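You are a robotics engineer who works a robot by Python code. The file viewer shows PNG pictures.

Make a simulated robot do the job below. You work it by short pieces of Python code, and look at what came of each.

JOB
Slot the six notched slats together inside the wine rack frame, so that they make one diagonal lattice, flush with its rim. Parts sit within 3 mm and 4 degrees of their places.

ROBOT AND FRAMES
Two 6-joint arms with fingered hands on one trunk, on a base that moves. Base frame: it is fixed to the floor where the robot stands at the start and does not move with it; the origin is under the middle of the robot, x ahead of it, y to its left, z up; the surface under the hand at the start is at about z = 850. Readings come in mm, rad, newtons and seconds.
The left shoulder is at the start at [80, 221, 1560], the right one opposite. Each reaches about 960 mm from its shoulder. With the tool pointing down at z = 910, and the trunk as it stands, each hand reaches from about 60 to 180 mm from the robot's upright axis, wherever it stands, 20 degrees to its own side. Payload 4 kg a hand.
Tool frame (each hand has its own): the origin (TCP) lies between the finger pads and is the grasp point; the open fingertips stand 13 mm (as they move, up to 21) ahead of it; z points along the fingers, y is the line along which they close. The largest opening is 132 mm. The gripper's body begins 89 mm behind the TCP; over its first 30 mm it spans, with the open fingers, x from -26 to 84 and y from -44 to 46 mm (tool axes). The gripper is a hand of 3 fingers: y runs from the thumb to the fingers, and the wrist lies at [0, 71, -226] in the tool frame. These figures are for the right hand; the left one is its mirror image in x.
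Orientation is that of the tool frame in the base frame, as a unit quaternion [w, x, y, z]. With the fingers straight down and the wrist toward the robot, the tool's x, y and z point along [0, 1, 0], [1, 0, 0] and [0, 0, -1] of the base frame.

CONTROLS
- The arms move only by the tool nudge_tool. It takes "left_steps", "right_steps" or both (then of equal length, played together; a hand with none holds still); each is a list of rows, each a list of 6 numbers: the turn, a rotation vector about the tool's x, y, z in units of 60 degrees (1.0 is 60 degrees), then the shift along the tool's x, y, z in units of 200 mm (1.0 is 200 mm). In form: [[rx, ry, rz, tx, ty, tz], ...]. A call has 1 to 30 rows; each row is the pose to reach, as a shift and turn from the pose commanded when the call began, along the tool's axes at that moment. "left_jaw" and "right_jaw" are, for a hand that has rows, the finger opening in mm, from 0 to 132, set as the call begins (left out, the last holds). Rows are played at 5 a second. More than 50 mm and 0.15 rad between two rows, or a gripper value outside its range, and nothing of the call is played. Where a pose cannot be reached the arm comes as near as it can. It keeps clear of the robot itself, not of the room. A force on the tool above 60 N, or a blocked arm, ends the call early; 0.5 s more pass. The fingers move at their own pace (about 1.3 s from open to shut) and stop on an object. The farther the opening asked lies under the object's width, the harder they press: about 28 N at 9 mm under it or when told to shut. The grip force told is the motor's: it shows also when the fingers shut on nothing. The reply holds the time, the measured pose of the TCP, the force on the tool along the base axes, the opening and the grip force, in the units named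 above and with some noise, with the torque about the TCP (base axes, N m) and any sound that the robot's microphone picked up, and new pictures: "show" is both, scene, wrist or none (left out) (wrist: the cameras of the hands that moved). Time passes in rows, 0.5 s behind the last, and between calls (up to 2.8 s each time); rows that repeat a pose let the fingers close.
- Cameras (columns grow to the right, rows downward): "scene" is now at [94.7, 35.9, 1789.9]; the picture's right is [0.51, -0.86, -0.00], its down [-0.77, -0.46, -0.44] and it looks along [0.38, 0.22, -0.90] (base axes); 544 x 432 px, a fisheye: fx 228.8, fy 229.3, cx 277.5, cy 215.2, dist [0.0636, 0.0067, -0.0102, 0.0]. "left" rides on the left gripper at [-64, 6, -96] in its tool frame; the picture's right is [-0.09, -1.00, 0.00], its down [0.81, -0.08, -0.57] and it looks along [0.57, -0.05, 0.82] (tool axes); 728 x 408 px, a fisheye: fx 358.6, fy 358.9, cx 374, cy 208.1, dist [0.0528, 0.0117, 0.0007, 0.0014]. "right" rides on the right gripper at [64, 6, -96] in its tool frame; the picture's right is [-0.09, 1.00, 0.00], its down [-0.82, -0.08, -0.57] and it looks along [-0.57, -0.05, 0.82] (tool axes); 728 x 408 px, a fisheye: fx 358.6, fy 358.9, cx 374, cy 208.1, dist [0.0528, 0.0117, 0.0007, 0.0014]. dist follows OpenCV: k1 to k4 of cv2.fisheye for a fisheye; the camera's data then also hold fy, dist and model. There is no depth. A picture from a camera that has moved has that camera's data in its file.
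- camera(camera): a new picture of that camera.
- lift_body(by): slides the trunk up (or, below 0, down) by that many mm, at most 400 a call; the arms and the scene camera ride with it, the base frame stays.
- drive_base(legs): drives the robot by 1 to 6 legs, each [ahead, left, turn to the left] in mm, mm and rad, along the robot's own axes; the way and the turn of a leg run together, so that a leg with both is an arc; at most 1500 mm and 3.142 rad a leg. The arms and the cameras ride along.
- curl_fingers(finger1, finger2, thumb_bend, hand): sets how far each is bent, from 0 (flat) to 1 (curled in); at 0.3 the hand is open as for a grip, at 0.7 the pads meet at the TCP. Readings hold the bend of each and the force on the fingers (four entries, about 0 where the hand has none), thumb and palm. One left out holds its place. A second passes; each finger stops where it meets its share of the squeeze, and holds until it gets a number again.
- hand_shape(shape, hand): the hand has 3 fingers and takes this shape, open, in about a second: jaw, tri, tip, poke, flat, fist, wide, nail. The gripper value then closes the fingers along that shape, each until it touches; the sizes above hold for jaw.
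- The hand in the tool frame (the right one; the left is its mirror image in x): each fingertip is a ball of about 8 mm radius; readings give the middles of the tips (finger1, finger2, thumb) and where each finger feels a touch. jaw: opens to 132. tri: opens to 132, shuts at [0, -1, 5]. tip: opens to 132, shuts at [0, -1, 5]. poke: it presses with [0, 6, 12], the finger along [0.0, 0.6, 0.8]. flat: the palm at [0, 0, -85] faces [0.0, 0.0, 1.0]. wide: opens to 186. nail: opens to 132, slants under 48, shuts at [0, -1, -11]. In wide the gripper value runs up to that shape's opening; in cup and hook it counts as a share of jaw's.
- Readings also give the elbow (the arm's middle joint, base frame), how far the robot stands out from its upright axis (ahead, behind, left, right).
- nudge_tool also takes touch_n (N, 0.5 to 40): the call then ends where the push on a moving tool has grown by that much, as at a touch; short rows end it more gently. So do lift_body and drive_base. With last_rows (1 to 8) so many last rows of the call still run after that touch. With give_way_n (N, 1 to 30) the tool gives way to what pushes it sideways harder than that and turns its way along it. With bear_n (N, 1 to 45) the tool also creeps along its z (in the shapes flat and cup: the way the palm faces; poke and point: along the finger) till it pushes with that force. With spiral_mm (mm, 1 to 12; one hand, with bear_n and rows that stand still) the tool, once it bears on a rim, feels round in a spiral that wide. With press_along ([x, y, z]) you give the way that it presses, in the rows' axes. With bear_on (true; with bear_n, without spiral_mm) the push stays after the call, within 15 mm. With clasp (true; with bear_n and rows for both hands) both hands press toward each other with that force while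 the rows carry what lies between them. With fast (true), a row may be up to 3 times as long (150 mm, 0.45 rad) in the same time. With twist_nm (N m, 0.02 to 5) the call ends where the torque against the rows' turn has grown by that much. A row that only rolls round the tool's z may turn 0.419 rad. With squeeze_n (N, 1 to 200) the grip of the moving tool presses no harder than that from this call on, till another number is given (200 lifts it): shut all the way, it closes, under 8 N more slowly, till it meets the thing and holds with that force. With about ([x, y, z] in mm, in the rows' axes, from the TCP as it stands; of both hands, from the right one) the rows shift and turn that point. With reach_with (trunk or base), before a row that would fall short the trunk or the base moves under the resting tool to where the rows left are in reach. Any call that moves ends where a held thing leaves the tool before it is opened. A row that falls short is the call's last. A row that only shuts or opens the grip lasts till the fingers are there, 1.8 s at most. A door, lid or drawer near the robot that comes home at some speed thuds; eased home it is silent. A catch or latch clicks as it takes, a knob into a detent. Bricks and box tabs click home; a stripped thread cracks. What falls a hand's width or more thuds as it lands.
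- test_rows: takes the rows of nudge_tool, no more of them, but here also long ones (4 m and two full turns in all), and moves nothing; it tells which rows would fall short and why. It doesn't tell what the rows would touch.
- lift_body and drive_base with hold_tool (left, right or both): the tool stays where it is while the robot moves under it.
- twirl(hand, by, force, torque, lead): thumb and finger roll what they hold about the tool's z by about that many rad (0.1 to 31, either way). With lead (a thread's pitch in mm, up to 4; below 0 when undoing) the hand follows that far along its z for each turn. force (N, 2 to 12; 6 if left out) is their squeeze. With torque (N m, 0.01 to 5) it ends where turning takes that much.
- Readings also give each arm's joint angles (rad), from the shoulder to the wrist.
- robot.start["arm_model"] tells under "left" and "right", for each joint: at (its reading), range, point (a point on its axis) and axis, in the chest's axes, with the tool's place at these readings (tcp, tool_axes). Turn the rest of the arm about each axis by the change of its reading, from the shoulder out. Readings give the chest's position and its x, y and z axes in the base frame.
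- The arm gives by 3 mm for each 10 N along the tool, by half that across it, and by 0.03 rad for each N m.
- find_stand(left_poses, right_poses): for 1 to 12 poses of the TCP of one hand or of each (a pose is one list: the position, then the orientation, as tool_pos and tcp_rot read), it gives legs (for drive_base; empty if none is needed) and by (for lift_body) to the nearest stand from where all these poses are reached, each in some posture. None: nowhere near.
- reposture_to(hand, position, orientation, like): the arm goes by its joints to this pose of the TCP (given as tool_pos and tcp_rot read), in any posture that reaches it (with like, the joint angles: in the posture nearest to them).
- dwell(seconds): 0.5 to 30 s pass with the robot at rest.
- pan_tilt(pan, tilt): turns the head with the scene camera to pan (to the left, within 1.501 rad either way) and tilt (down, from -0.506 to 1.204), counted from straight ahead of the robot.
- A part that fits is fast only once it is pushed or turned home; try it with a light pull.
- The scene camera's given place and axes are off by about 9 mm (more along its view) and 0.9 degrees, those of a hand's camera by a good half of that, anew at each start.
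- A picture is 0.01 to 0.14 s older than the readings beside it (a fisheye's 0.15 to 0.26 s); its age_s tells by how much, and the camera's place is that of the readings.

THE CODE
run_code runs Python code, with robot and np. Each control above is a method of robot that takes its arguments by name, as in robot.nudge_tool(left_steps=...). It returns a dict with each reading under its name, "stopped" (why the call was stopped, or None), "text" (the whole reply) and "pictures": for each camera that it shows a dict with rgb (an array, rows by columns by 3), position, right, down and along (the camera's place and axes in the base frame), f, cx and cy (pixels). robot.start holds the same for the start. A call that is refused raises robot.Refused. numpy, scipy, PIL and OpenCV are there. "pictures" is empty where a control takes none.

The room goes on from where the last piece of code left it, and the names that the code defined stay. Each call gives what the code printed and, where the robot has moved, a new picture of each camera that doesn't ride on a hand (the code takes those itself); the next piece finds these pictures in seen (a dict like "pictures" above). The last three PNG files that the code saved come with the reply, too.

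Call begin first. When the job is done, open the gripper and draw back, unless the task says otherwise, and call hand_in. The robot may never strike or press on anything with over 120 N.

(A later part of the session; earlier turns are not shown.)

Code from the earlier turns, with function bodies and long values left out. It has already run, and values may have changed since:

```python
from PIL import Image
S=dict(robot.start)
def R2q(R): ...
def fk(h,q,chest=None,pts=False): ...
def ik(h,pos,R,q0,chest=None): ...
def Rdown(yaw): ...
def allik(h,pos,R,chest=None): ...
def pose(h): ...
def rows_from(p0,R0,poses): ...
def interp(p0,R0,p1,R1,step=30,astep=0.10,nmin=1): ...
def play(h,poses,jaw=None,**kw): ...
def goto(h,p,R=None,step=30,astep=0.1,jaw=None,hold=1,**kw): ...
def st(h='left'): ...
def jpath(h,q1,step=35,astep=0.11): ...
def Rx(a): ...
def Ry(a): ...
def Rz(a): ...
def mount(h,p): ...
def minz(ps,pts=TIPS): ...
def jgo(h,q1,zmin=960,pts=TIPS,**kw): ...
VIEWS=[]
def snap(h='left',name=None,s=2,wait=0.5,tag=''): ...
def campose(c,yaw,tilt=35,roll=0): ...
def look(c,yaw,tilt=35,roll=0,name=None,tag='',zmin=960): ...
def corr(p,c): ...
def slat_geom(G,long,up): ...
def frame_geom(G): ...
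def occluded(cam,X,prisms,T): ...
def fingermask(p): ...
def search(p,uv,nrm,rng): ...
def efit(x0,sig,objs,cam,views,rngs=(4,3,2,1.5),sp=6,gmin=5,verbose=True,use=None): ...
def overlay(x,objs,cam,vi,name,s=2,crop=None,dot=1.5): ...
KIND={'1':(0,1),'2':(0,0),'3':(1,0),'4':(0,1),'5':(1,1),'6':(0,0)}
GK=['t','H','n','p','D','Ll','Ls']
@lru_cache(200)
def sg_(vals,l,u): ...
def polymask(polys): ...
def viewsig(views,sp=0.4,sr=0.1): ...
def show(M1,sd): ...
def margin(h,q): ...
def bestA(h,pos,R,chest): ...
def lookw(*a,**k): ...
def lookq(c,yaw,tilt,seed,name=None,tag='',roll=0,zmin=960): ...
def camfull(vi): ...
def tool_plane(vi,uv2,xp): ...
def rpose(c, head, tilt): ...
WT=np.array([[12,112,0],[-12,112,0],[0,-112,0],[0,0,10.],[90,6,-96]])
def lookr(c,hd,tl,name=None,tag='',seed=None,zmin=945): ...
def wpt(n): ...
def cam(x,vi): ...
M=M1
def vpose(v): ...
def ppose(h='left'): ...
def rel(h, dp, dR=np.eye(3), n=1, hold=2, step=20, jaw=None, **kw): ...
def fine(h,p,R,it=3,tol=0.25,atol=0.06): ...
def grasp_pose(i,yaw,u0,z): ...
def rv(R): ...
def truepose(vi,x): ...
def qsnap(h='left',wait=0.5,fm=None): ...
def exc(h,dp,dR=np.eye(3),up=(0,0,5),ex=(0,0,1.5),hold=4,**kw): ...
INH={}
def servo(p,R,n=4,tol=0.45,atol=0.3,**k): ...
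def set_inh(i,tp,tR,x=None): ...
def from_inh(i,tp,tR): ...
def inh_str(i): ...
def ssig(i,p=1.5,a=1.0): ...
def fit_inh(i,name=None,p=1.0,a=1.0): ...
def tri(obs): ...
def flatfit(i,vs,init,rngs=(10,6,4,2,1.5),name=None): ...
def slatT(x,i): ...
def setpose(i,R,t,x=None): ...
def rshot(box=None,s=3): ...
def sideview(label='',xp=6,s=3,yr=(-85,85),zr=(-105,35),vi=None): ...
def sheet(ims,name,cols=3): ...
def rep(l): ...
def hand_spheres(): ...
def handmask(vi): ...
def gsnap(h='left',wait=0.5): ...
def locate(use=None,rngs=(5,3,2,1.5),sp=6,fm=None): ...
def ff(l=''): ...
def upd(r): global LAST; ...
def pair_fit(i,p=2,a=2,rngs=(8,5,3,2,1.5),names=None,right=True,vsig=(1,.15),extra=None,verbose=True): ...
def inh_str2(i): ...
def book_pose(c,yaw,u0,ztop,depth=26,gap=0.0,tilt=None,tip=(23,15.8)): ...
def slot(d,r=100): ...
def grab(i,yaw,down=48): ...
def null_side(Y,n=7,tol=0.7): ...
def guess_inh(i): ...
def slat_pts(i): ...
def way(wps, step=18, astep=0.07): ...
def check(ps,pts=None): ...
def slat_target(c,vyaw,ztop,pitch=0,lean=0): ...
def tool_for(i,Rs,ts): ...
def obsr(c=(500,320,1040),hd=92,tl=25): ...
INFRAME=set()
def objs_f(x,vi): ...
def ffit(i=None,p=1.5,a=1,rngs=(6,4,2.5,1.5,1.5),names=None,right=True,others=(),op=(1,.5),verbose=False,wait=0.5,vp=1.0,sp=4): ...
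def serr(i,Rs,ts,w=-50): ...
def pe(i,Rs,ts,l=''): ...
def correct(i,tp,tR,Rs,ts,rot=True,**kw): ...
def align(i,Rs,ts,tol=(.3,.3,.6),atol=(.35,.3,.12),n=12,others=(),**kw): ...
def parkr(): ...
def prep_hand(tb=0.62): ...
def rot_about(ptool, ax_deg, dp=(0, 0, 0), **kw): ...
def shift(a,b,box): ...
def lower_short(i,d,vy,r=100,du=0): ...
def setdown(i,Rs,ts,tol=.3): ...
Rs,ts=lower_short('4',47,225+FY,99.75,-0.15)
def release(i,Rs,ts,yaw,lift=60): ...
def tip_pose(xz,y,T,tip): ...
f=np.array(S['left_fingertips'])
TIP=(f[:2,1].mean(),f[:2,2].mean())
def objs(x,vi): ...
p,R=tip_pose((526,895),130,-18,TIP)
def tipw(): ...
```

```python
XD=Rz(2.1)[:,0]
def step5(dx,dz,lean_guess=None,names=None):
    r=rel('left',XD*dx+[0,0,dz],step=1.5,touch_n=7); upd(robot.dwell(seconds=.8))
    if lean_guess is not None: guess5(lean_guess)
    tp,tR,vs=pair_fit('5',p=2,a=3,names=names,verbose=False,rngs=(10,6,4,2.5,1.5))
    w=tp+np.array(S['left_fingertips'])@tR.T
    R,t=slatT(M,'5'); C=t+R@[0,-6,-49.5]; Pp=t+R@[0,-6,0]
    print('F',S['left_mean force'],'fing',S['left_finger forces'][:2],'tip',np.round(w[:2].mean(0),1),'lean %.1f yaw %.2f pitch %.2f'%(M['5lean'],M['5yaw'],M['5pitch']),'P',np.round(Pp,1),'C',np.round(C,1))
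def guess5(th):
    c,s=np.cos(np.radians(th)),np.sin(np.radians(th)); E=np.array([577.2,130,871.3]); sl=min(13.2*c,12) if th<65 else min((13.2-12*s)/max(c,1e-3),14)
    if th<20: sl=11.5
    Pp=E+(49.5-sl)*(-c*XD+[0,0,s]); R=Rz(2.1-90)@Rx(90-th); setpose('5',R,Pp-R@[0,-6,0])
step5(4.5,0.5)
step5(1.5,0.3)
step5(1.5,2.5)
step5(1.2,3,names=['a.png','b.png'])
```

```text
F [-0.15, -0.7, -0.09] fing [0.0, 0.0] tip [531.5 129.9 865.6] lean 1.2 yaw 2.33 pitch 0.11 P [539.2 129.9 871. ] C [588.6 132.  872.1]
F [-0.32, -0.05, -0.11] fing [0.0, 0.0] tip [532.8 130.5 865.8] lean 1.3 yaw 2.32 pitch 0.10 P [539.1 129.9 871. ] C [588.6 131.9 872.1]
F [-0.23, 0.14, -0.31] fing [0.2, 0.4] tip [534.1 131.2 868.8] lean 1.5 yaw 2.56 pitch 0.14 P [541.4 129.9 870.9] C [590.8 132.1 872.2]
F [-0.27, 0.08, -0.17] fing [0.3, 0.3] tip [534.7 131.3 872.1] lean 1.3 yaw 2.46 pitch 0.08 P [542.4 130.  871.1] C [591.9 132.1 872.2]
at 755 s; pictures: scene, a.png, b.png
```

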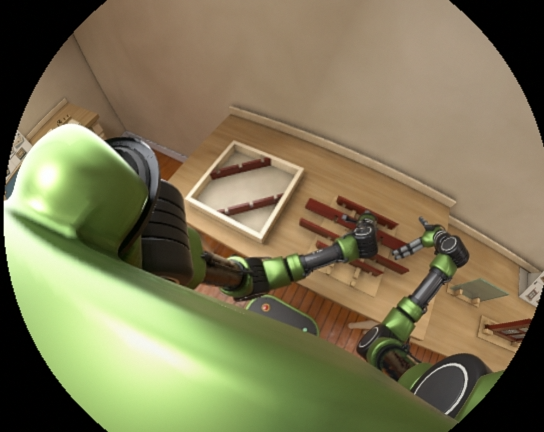

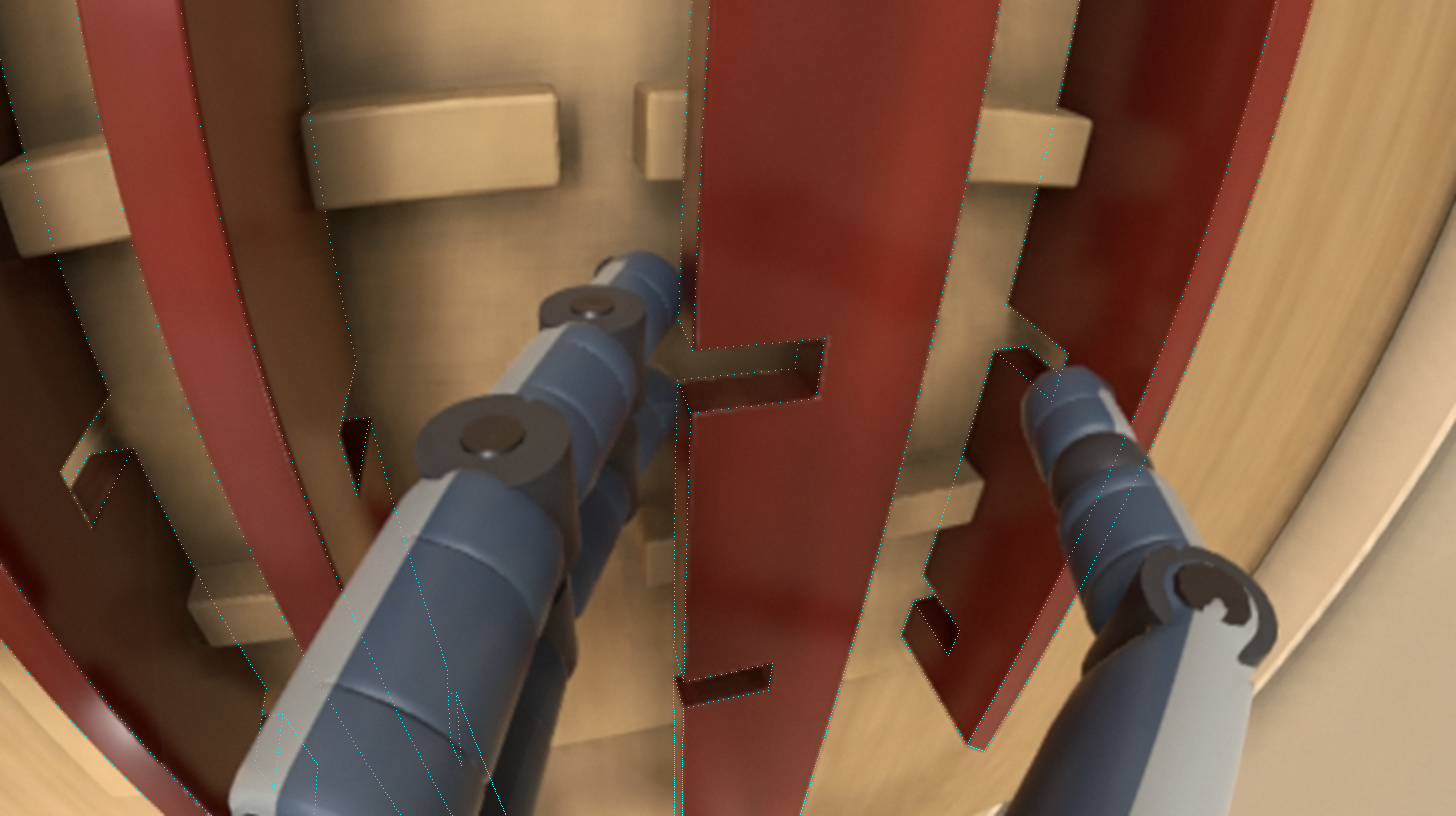

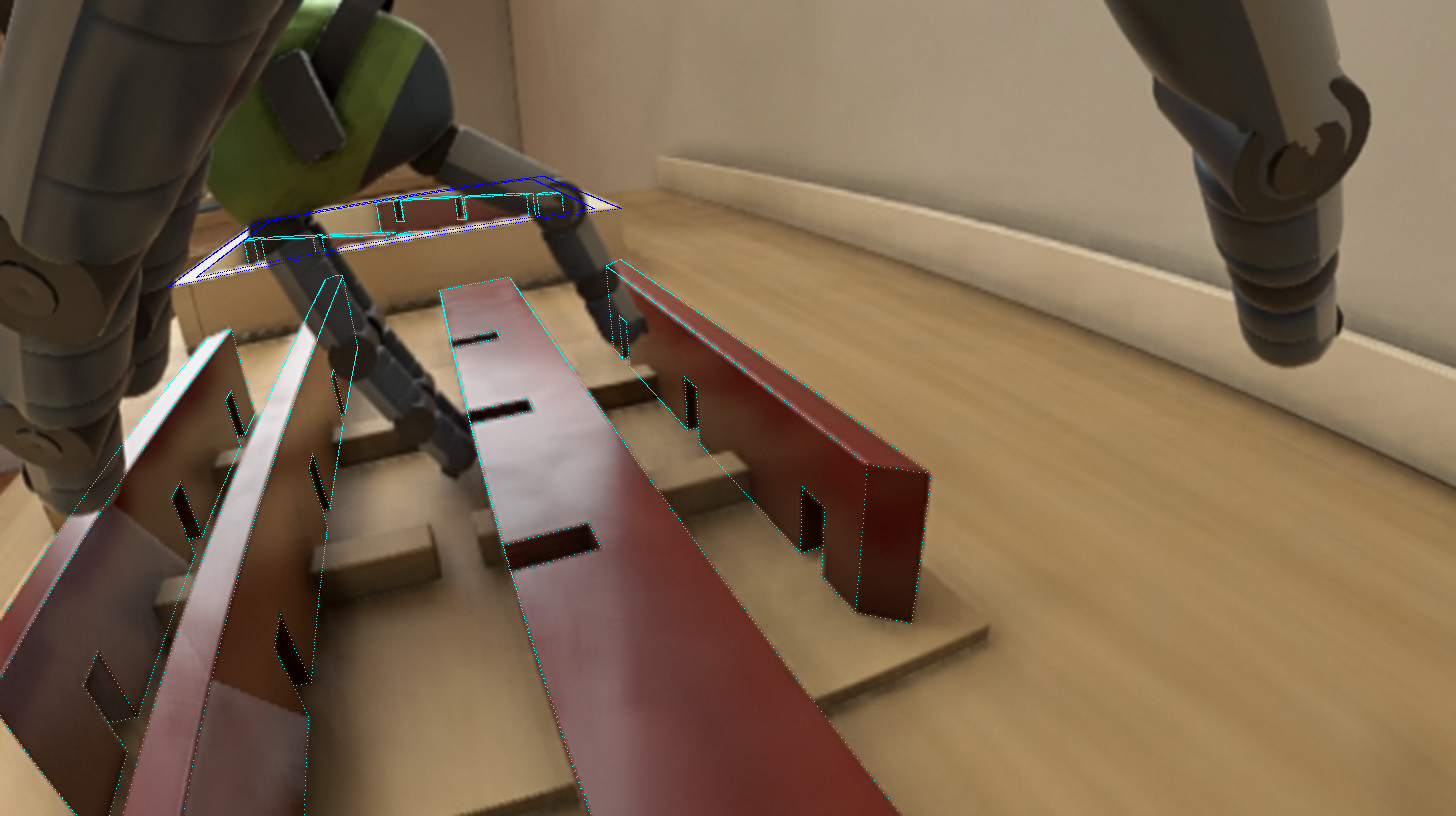

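```python
rel('left',-XD*5); rel('left',[0,0,75],step=12,touch_n=4)
upd(robot.hand_shape(shape='jaw',hand='left')); rel('left',[0,0,0],hold=8,jaw=64); print(S['left_fingertips'])
f=np.array(S['left_fingertips']); TIP=(f[:2,1].mean(),f[:2,2].mean())
p,R=tip_pose((527.5,930),130,-8,TIP); print('thumb',p+R@f[2])
goto('left',p,R,step=10,touch_n=3); servo(p,R,tol=.7,atol=.6,n=2)
r=rel('left',[0,0,-40],step=5,touch_n=2)
r=rel('left',[0,0,-26],step=2,touch_n=2); ff(); tipw(); rshot(s=2).save('a.png')
```

```text
[[-12.8, 40.1, 5.6], [11.4, 41.1, 5.0], [0.3, -40.9, 3.7]]
thumb [607.941 132.649 942.927]
servo [-0.23 -0.09 -1.21] [ 0.12  0.2  -0.05]
servo [0.15 0.6  0.56] [ 0.12  0.22 -0.06]
STOPPED: stopped in row 15 (left hand): the force on the tool changed by as much as was asked; the commanded pose now l
 F [0.0, 0.13, -0.28] fing [0.1, 0.0, 0.1, 0.0, 0.0, 0.1] tips [[-12.8, 40.1, 5.6], [11.4, 41.1, 5.0], [0.3, -40.9, 3.7]] bend [0.51, 0.51, 0.5] touch None
tips world [[528.3, 142.2, 865.2], [528.1, 118.0, 865.6], [608.6, 132.2, 878.6]]
at 775 s; pictures: scene, a.png
```

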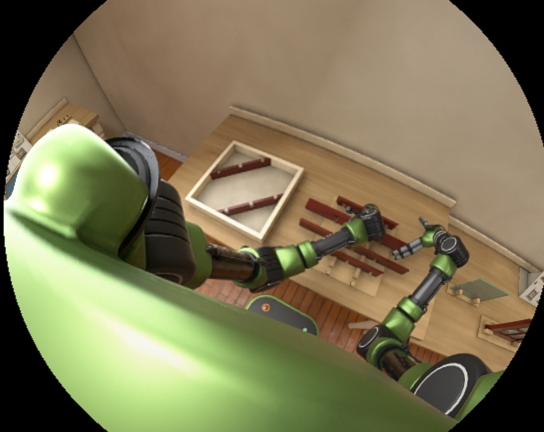

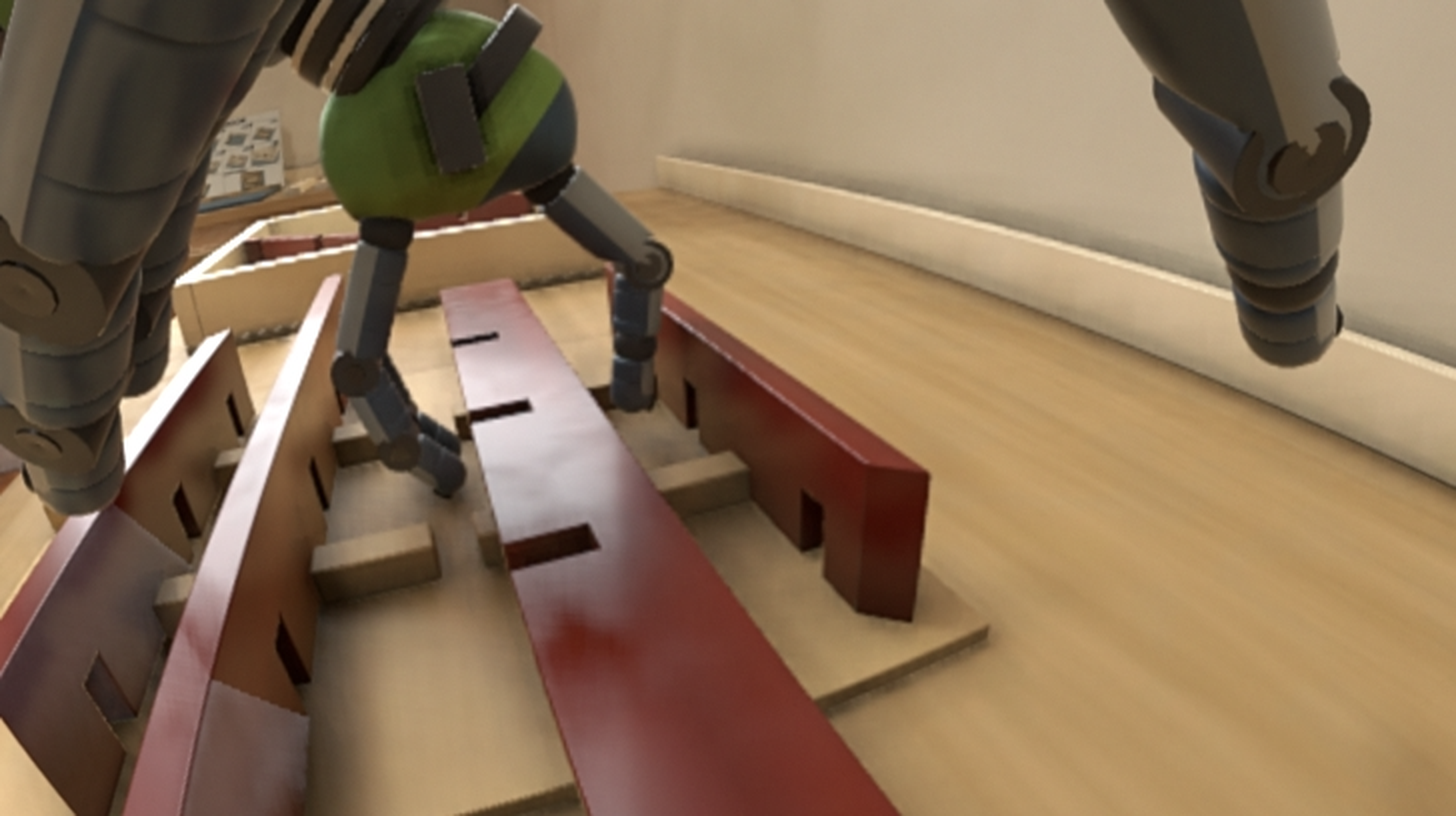

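```python
rel('left',[0,0,0.3],hold=12,jaw=30,squeeze_n=6); ff()
step5(0,0,names=['a.png','b.png']); print(S['left_opening'],S['left_gripper_force'])
```

```text
F [-0.2, 0.22, -0.14] fing [0.2, 0.3, 0.0, 0.0, 0.7, 0.1] tips [[-11.7, 23.7, 5.4], [12.4, 22.3, 4.7], [-0.4, -24.4, 3.8]] bend [0.61, 0.61, 0.61] touch [[-12.0, 32.1, -15.3], [10.8, 32.4, -16.0], [-0.1, -17.2, 0.5]]
F [-0.06, -0.13, 0.05] fing [0.4, 0.5] tip [546.3 130.1 867.9] lean -0.9 yaw 2.78 pitch -1.07 P [537.1 128.4 871.5] C [586.5 130.8 870.8]
29.1 0.6
at 782 s; pictures: scene, a.png, b.png
```

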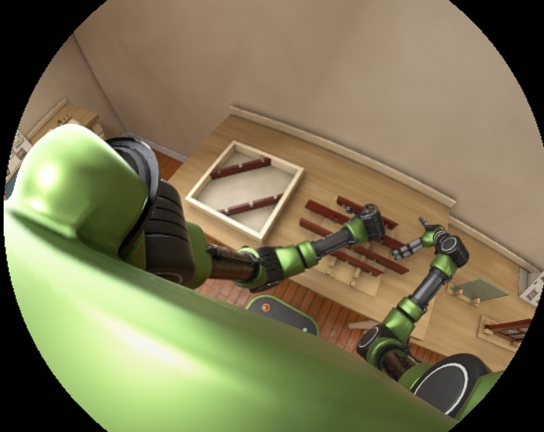

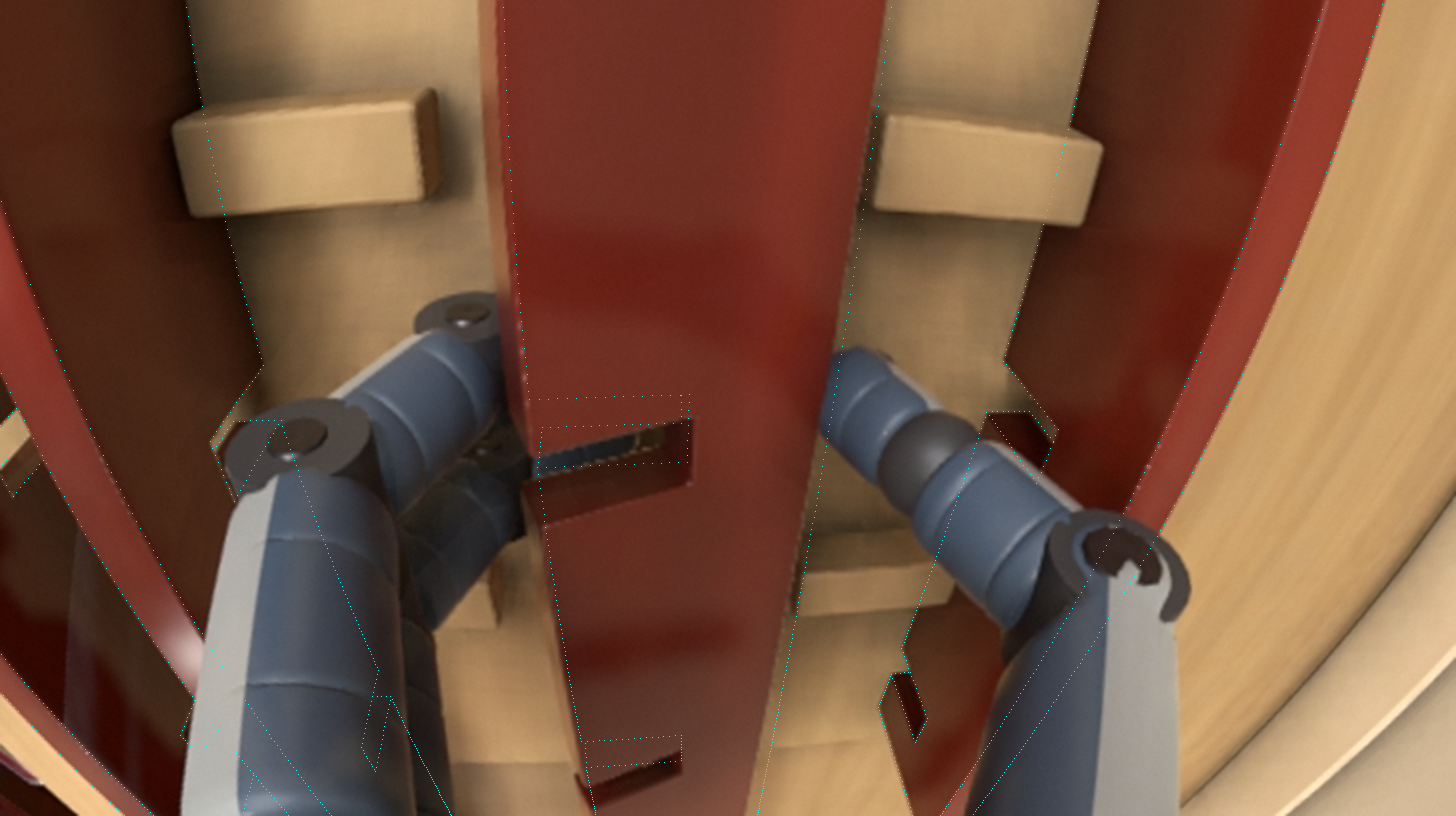

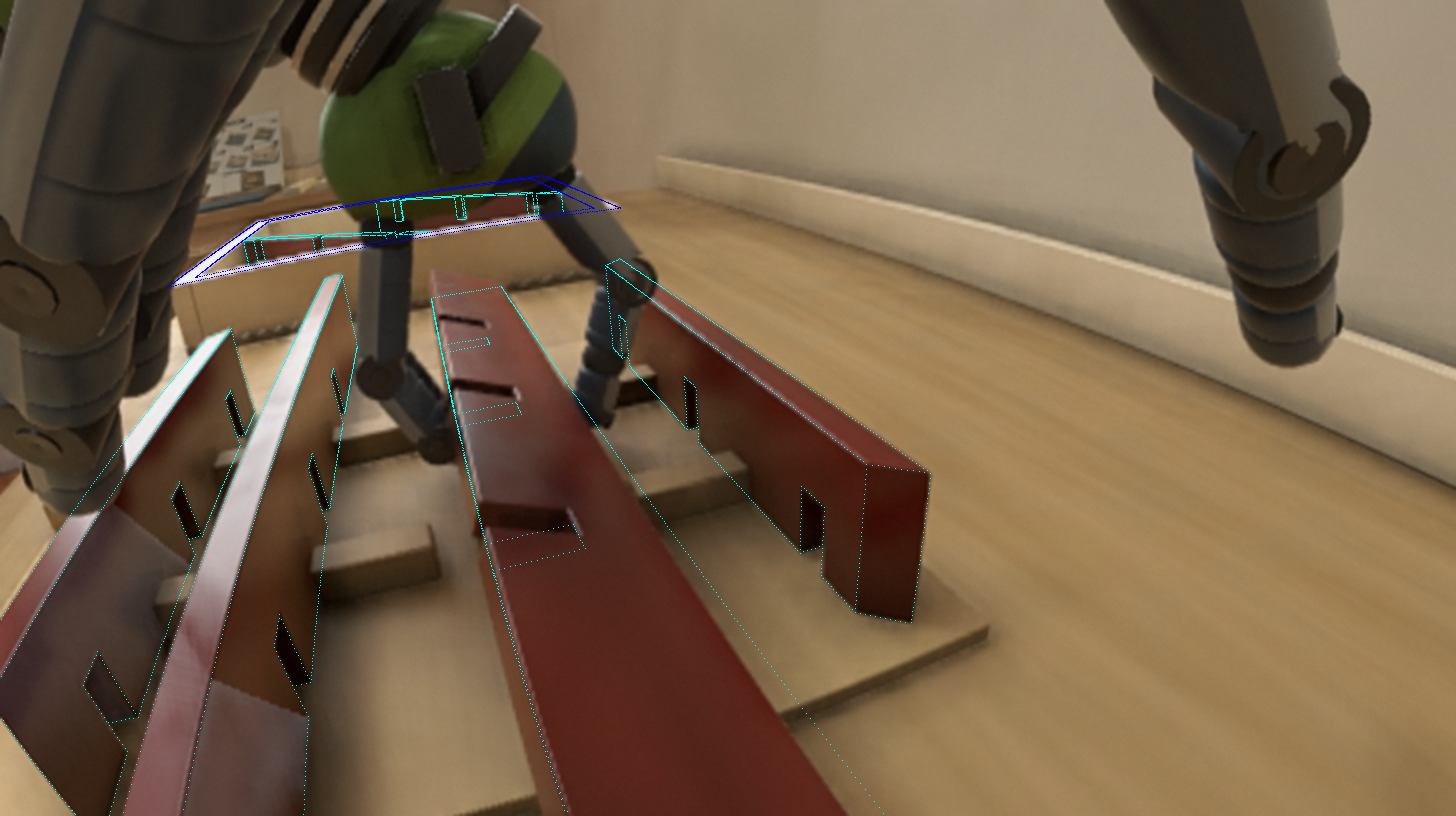

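```python
def fit5(guesses,names=None):
    best=None; vl=gsnap(); vr=gsnap('right',0); vs=[vl,vr]
    for g in guesses:
        x0=dict(M)
        for sh in (0,-3):
            guess5(g); x=dict(M); x['5x']+=sh; sig=ssig('5',2.5,4); sig['5pitch']=.3; sig['5yaw']=.7; sig.update(viewsig(vs,1,.15))
            x.update({k:0 for k in sig if k[0]=='v'})
            Mx,sd,data=efit(x,sig,objs,cam,vs,rngs=(10,6,4,2.5,1.5),verbose=False,sp=6)
            sc=sum(d[6].sum() for d in data if d[1]=='5')
            if best is None or sc>best[0]: best=(sc,Mx,sig)
        M.update(x0)
    for k in best[2]: M[k]=best[1][k]
    tp,tR=truepose(vl,M); w=tp+np.array(S['left_fingertips'])@tR.T
    R,t=slatT(M,'5'); C=t+R@[0,-6,-49.5]; Pp=t+R@[0,-6,0]
    print('score %.0f'%best[0],'fing',S['left_finger forces'],'tip',np.round(w[:2].mean(0),1),'thumb',np.round(w[2],1),'theta %.1f yaw %.2f pitch %.2f'%(-M['5lean'],M['5yaw'],M['5pitch']),'P',np.round(Pp,1),'C',np.round(C,1))
    if names:
        for vi,n in zip(vs,names):
            overlay(M,objs,cam,vi,n)
            if VIEWS[vi]['hand']=='right': Image.open(n).rotate(180).save(n)
fit5([15,20,25],['a.png','b.png'])
```

```text
score 221 fing [0.5, 0.5, 0.0, 0.0, 1.0, 0.0] tip [546.2 130.1 867.9] thumb [591.7 132.2 875.7] theta 22.2 yaw 1.82 pitch -0.49 P [535.8 129.2 886.6] C [581.7 130.6 867.9]
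at 782 s; pictures: scene, a.png, b.png
```

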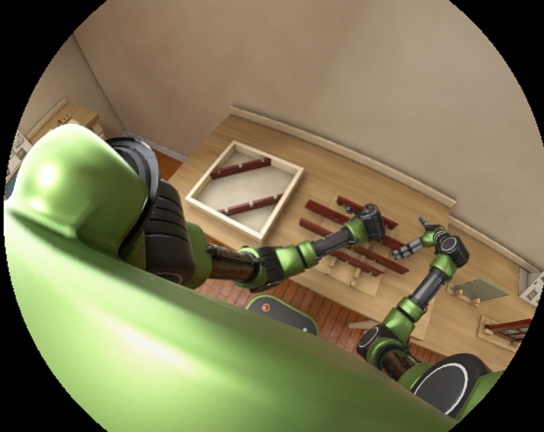

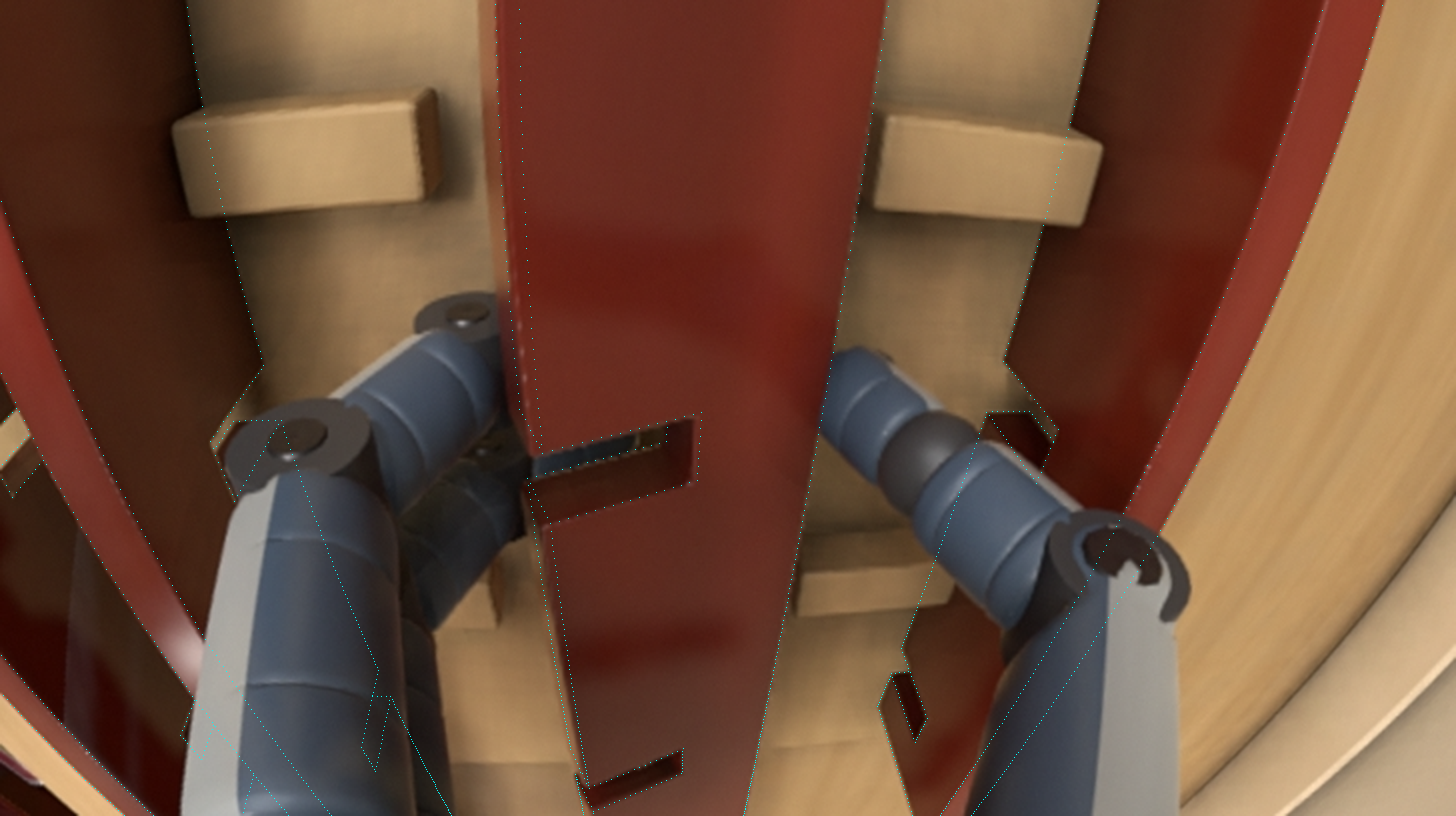

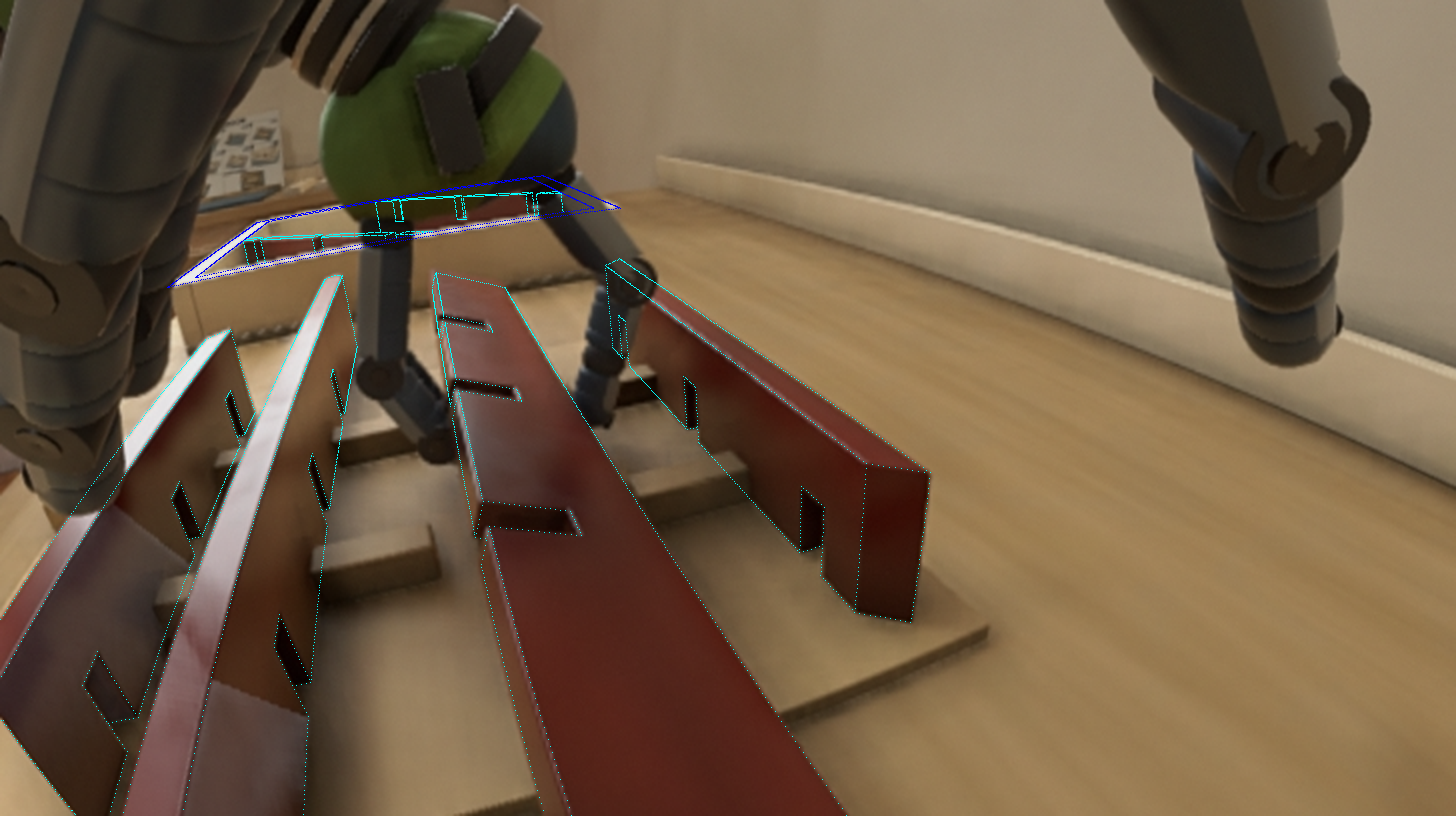

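```python
upd(robot.curl_fingers(thumb_bend=0.58,hand='left')); rel('left',XD*3+[0,0,3],step=1.5,touch_n=5); fit5([22,27])
rel('left',XD*1+[0,0,6],step=1.5,touch_n=5); fit5([30,36])
rel('left',XD*2+[0,0,7],step=1.5,touch_n=5); fit5([40,46],['a.png','b.png'])
```

```text
score 289 fing [0.3, 0.6, 0.0, 0.1, 0.1, 0.0] tip [549.6 130.3 872.2] thumb [601.8 132.3 880.6] theta 23.8 yaw 2.03 pitch -0.05 P [542.9 129.8 886.4] C [588.2 131.4 866.5]
STOPPED: stopped in row 5 (left hand): the held thing left the tool; the commanded pose is now the measured one
score 289 fing [0.0, 0.2, 0.0, 0.0, 0.0, 0.0] tip [550.5 130.4 874.4] thumb [602.7 132.3 882.7] theta 29.0 yaw 2.03 pitch -0.05 P [544.  129.9 889.4] C [587.3 131.4 865.4]
score 299 fing [0.3, 0.5, 0.0, 0.0, 0.0, 0.0] tip [551.8 130.4 881. ] thumb [604.3 132.4 889.2] theta 38.8 yaw 1.98 pitch -0.09 P [546.5 130.  895.6] C [585.1 131.3 864.6]
at 789 s; pictures: scene, a.png, b.png
```

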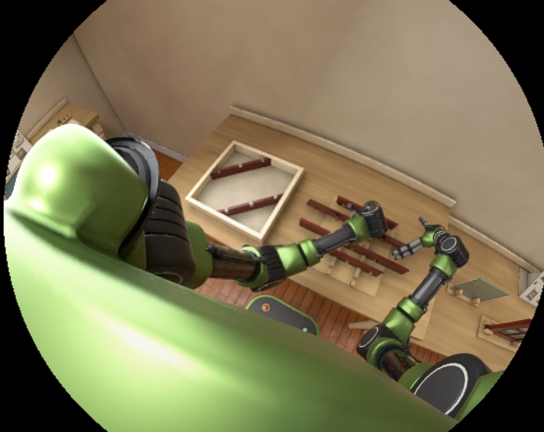

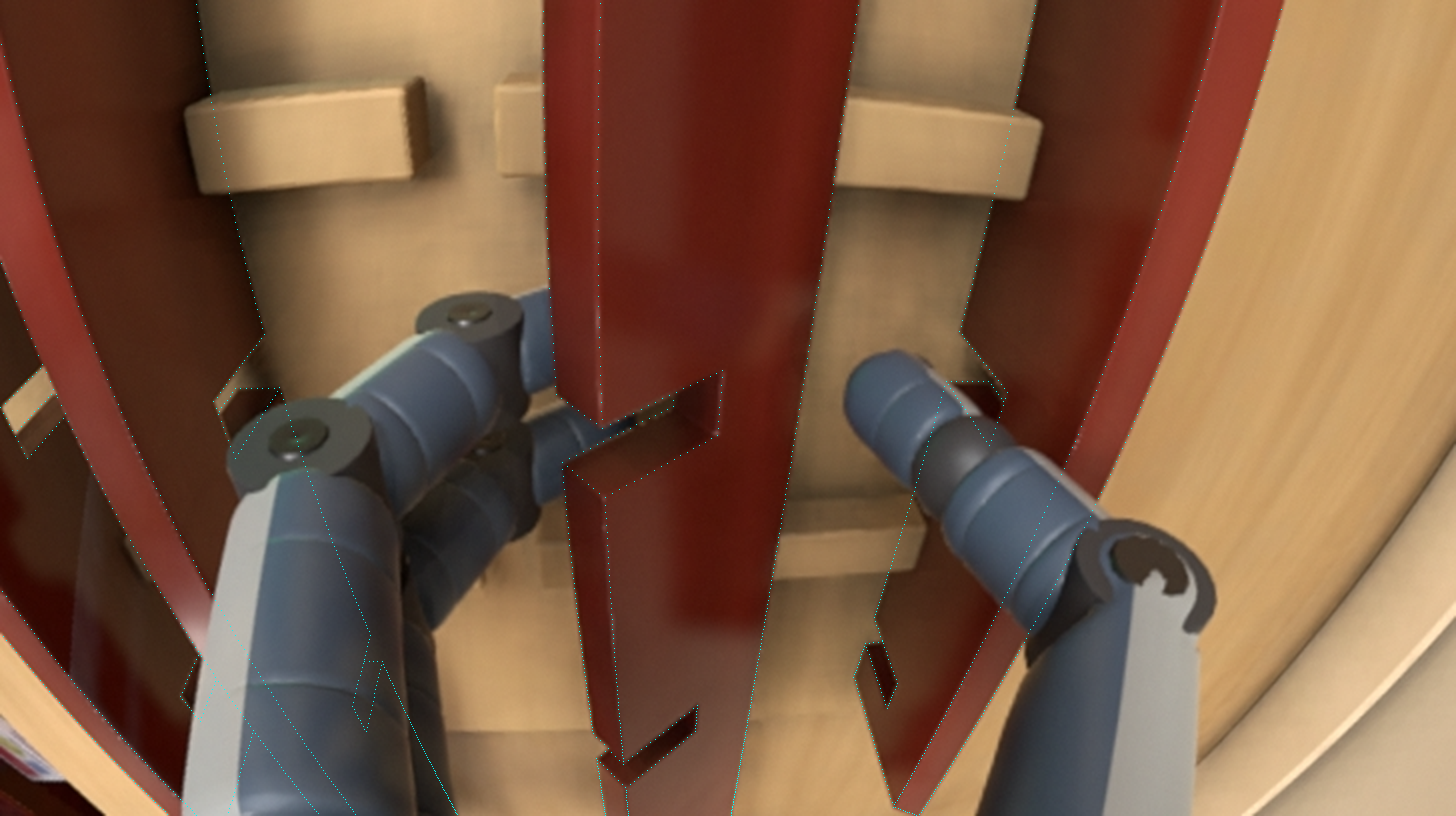

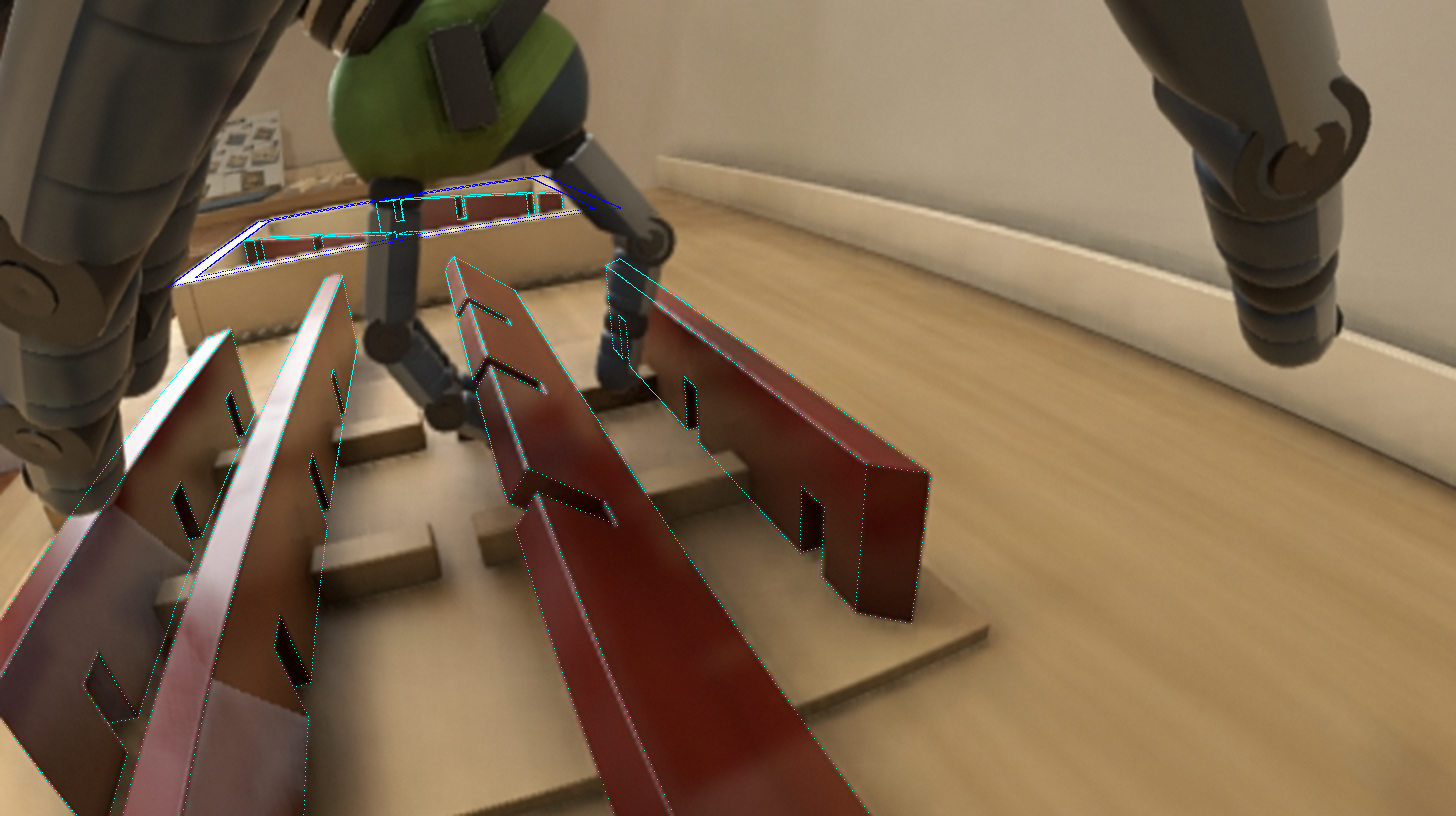

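```python
rel('left',XD*3+[0,0,6],step=1.5,touch_n=5); fit5([48,54])
upd(robot.curl_fingers(thumb_bend=0.64,hand='left'))
rel('left',XD*4+[0,0,4],step=1.5,touch_n=5); fit5([60,66])
rel('left',XD*4+[0,0,1.5],step=1,touch_n=5); fit5([70,76])
rel('left',XD*3,step=1,touch_n=5); fit5([78,84,90],['a.png','b.png'])
```

```text
STOPPED: stopped in row 6 (left hand): the held thing left the tool; the commanded pose is now the measured one
score 294 fing [0.4, 0.6, 0.0, 0.0, 0.1, 0.0] tip [553.1 131.  885.2] thumb [606.3 132.9 893.7] theta 47.4 yaw 2.01 pitch -0.04 P [550.  130.4 901.3] C [583.4 131.6 864.9]
score 289 fing [0.3, 0.5, 0.0, 0.1, 0.0, 0.1] tip [556.5 131.7 889.4] thumb [597.6 133.  896.8] theta 56.0 yaw 2.13 pitch 0.11 P [555.  130.4 907.2] C [582.6 131.4 866.1]
score 251 fing [0.4, 0.5, 0.1, 0.0, 0.0, 0.0] tip [560.8 131.7 890.7] thumb [601.9 133.1 898.2] theta 63.8 yaw 2.13 pitch 0.05 P [560.1 130.7 911.7] C [582.  131.5 867.3]
code73:7: UserWarning: Gimbal lock detected. Setting third angle to zero since it is not possible to uniquely determine all angles.
  guess5(g); x=dict(M); x['5x']+=sh; sig=ssig('5',2.5,4); sig['5pitch']=.3; sig['5yaw']=.7; sig.update(viewsig(vs,1,.15))
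score 218 fing [0.3, 0.4, 0.1, 0.0, 0.0, 0.0] tip [563.2 131.7 891.1] thumb [604.3 133.1 898.5] theta 86.3 yaw 2.00 pitch -0.01 P [574.6 133.  914.9] C [577.8 133.1 865.5]
at 798 s; pictures: scene, a.png, b.png
```

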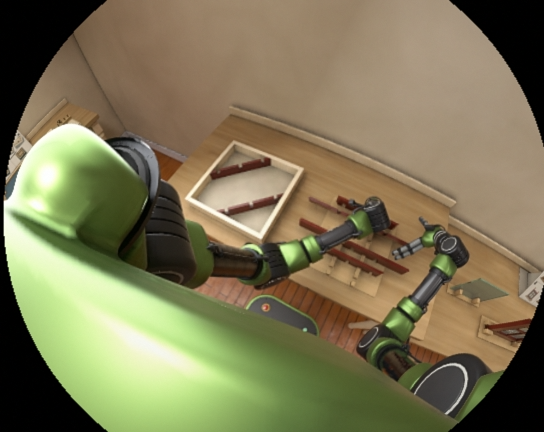

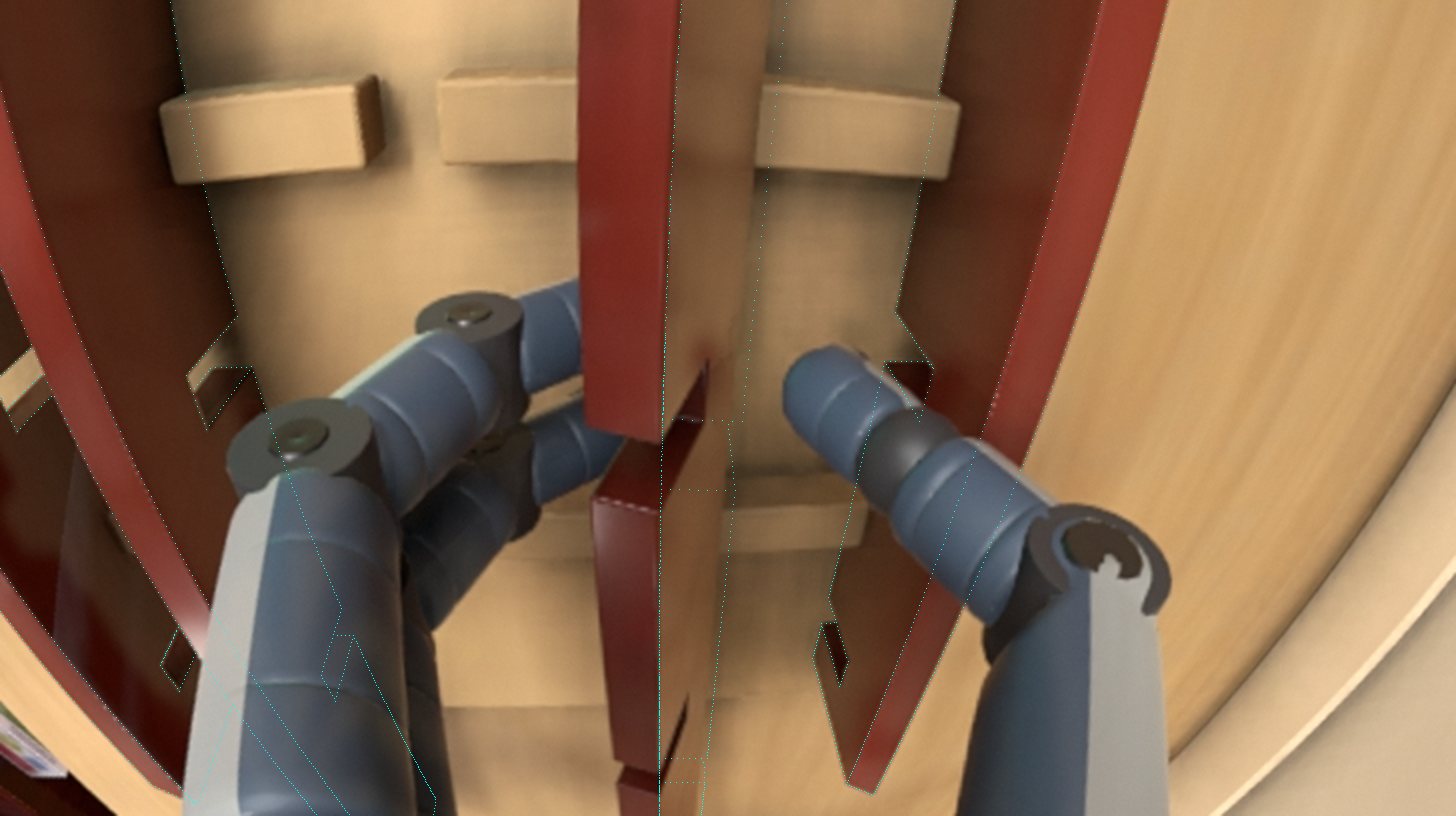

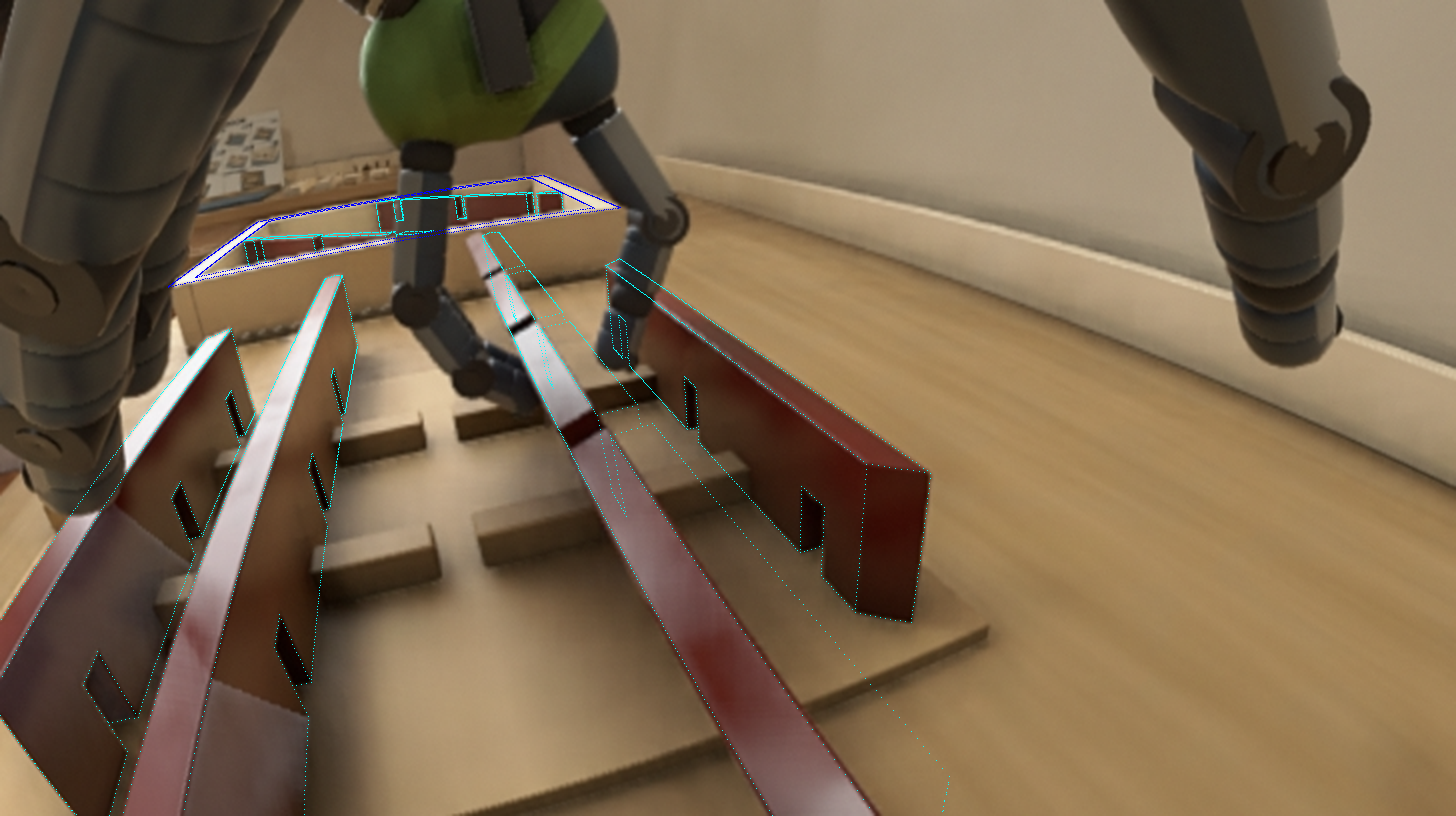

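```python
def guess5(th,C=None):
    c,s=np.cos(np.radians(th)),np.sin(np.radians(th)); R=Rz(2.05-90)@Rx(90-th)
    Cc=np.array(C5 if C is None else C,float); setpose('5',R,Cc-R@[0,-6,-49.5])
C5=[582.5,131.4,867.5]
fit5([67,70])
for t in (0.69,0.71,0.73):
    upd(robot.curl_fingers(thumb_bend=t,hand='left')); ff(t)
    if S['left_finger forces'][4]>1.5: break
C5=[580,131.4,865]
fit5([70,75,80],['a.png','b.png'])
```

```text
score 256 fing [0.3, 0.3, 0.0, 0.0, 0.0, 0.1] tip [563.2 131.7 891.1] thumb [604.2 133.1 898.5] theta 68.4 yaw 2.07 pitch 0.09 P [563.6 131.2 914.1] C [581.8 131.8 868. ]
0.69 F [-0.65, -0.28, -0.18] fing [0.3, 0.4, 0.0, 0.0, 0.1, 0.0] tips [[-12.1, 23.1, 5.1], [11.7, 22.7, 4.5], [-0.8, -10.6, 5.0]] bend [0.61, 0.61, 0.69] touch [[-11.4, 14.9, 3.2], [11.7, 15.4, 3.3], None]
0.71 F [-0.91, -0.45, 0.03] fing [0.3, 0.5, 0.0, 0.1, 0.0, 0.0] tips [[-12.1, 23.1, 5.1], [11.7, 22.7, 4.5], [-0.5, -7.3, 4.1]] bend [0.61, 0.61, 0.71] touch [[-11.2, 15.4, 3.5], [12.2, 15.2, 2.5], None]
0.73 F [-0.74, -0.34, -0.19] fing [0.4, 0.5, 0.0, 0.0, 0.2, 0.1] tips [[-12.1, 23.1, 5.1], [11.7, 22.7, 4.5], [-0.2, -6.0, 3.1]] bend [0.61, 0.61, 0.71] touch [[-11.3, 15.0, 2.9], [11.6, 16.3, 2.3], None]
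score 243 fing [0.5, 0.6, 0.0, 0.0, 0.5, 0.0] tip [563.1 132.  891. ] thumb [590.  132.6 898.3] theta 67.3 yaw 2.07 pitch 0.02 P [562.8 131.2 913.4] C [581.8 131.9 867.7]
at 804 s; pictures: scene, a.png, b.png
```

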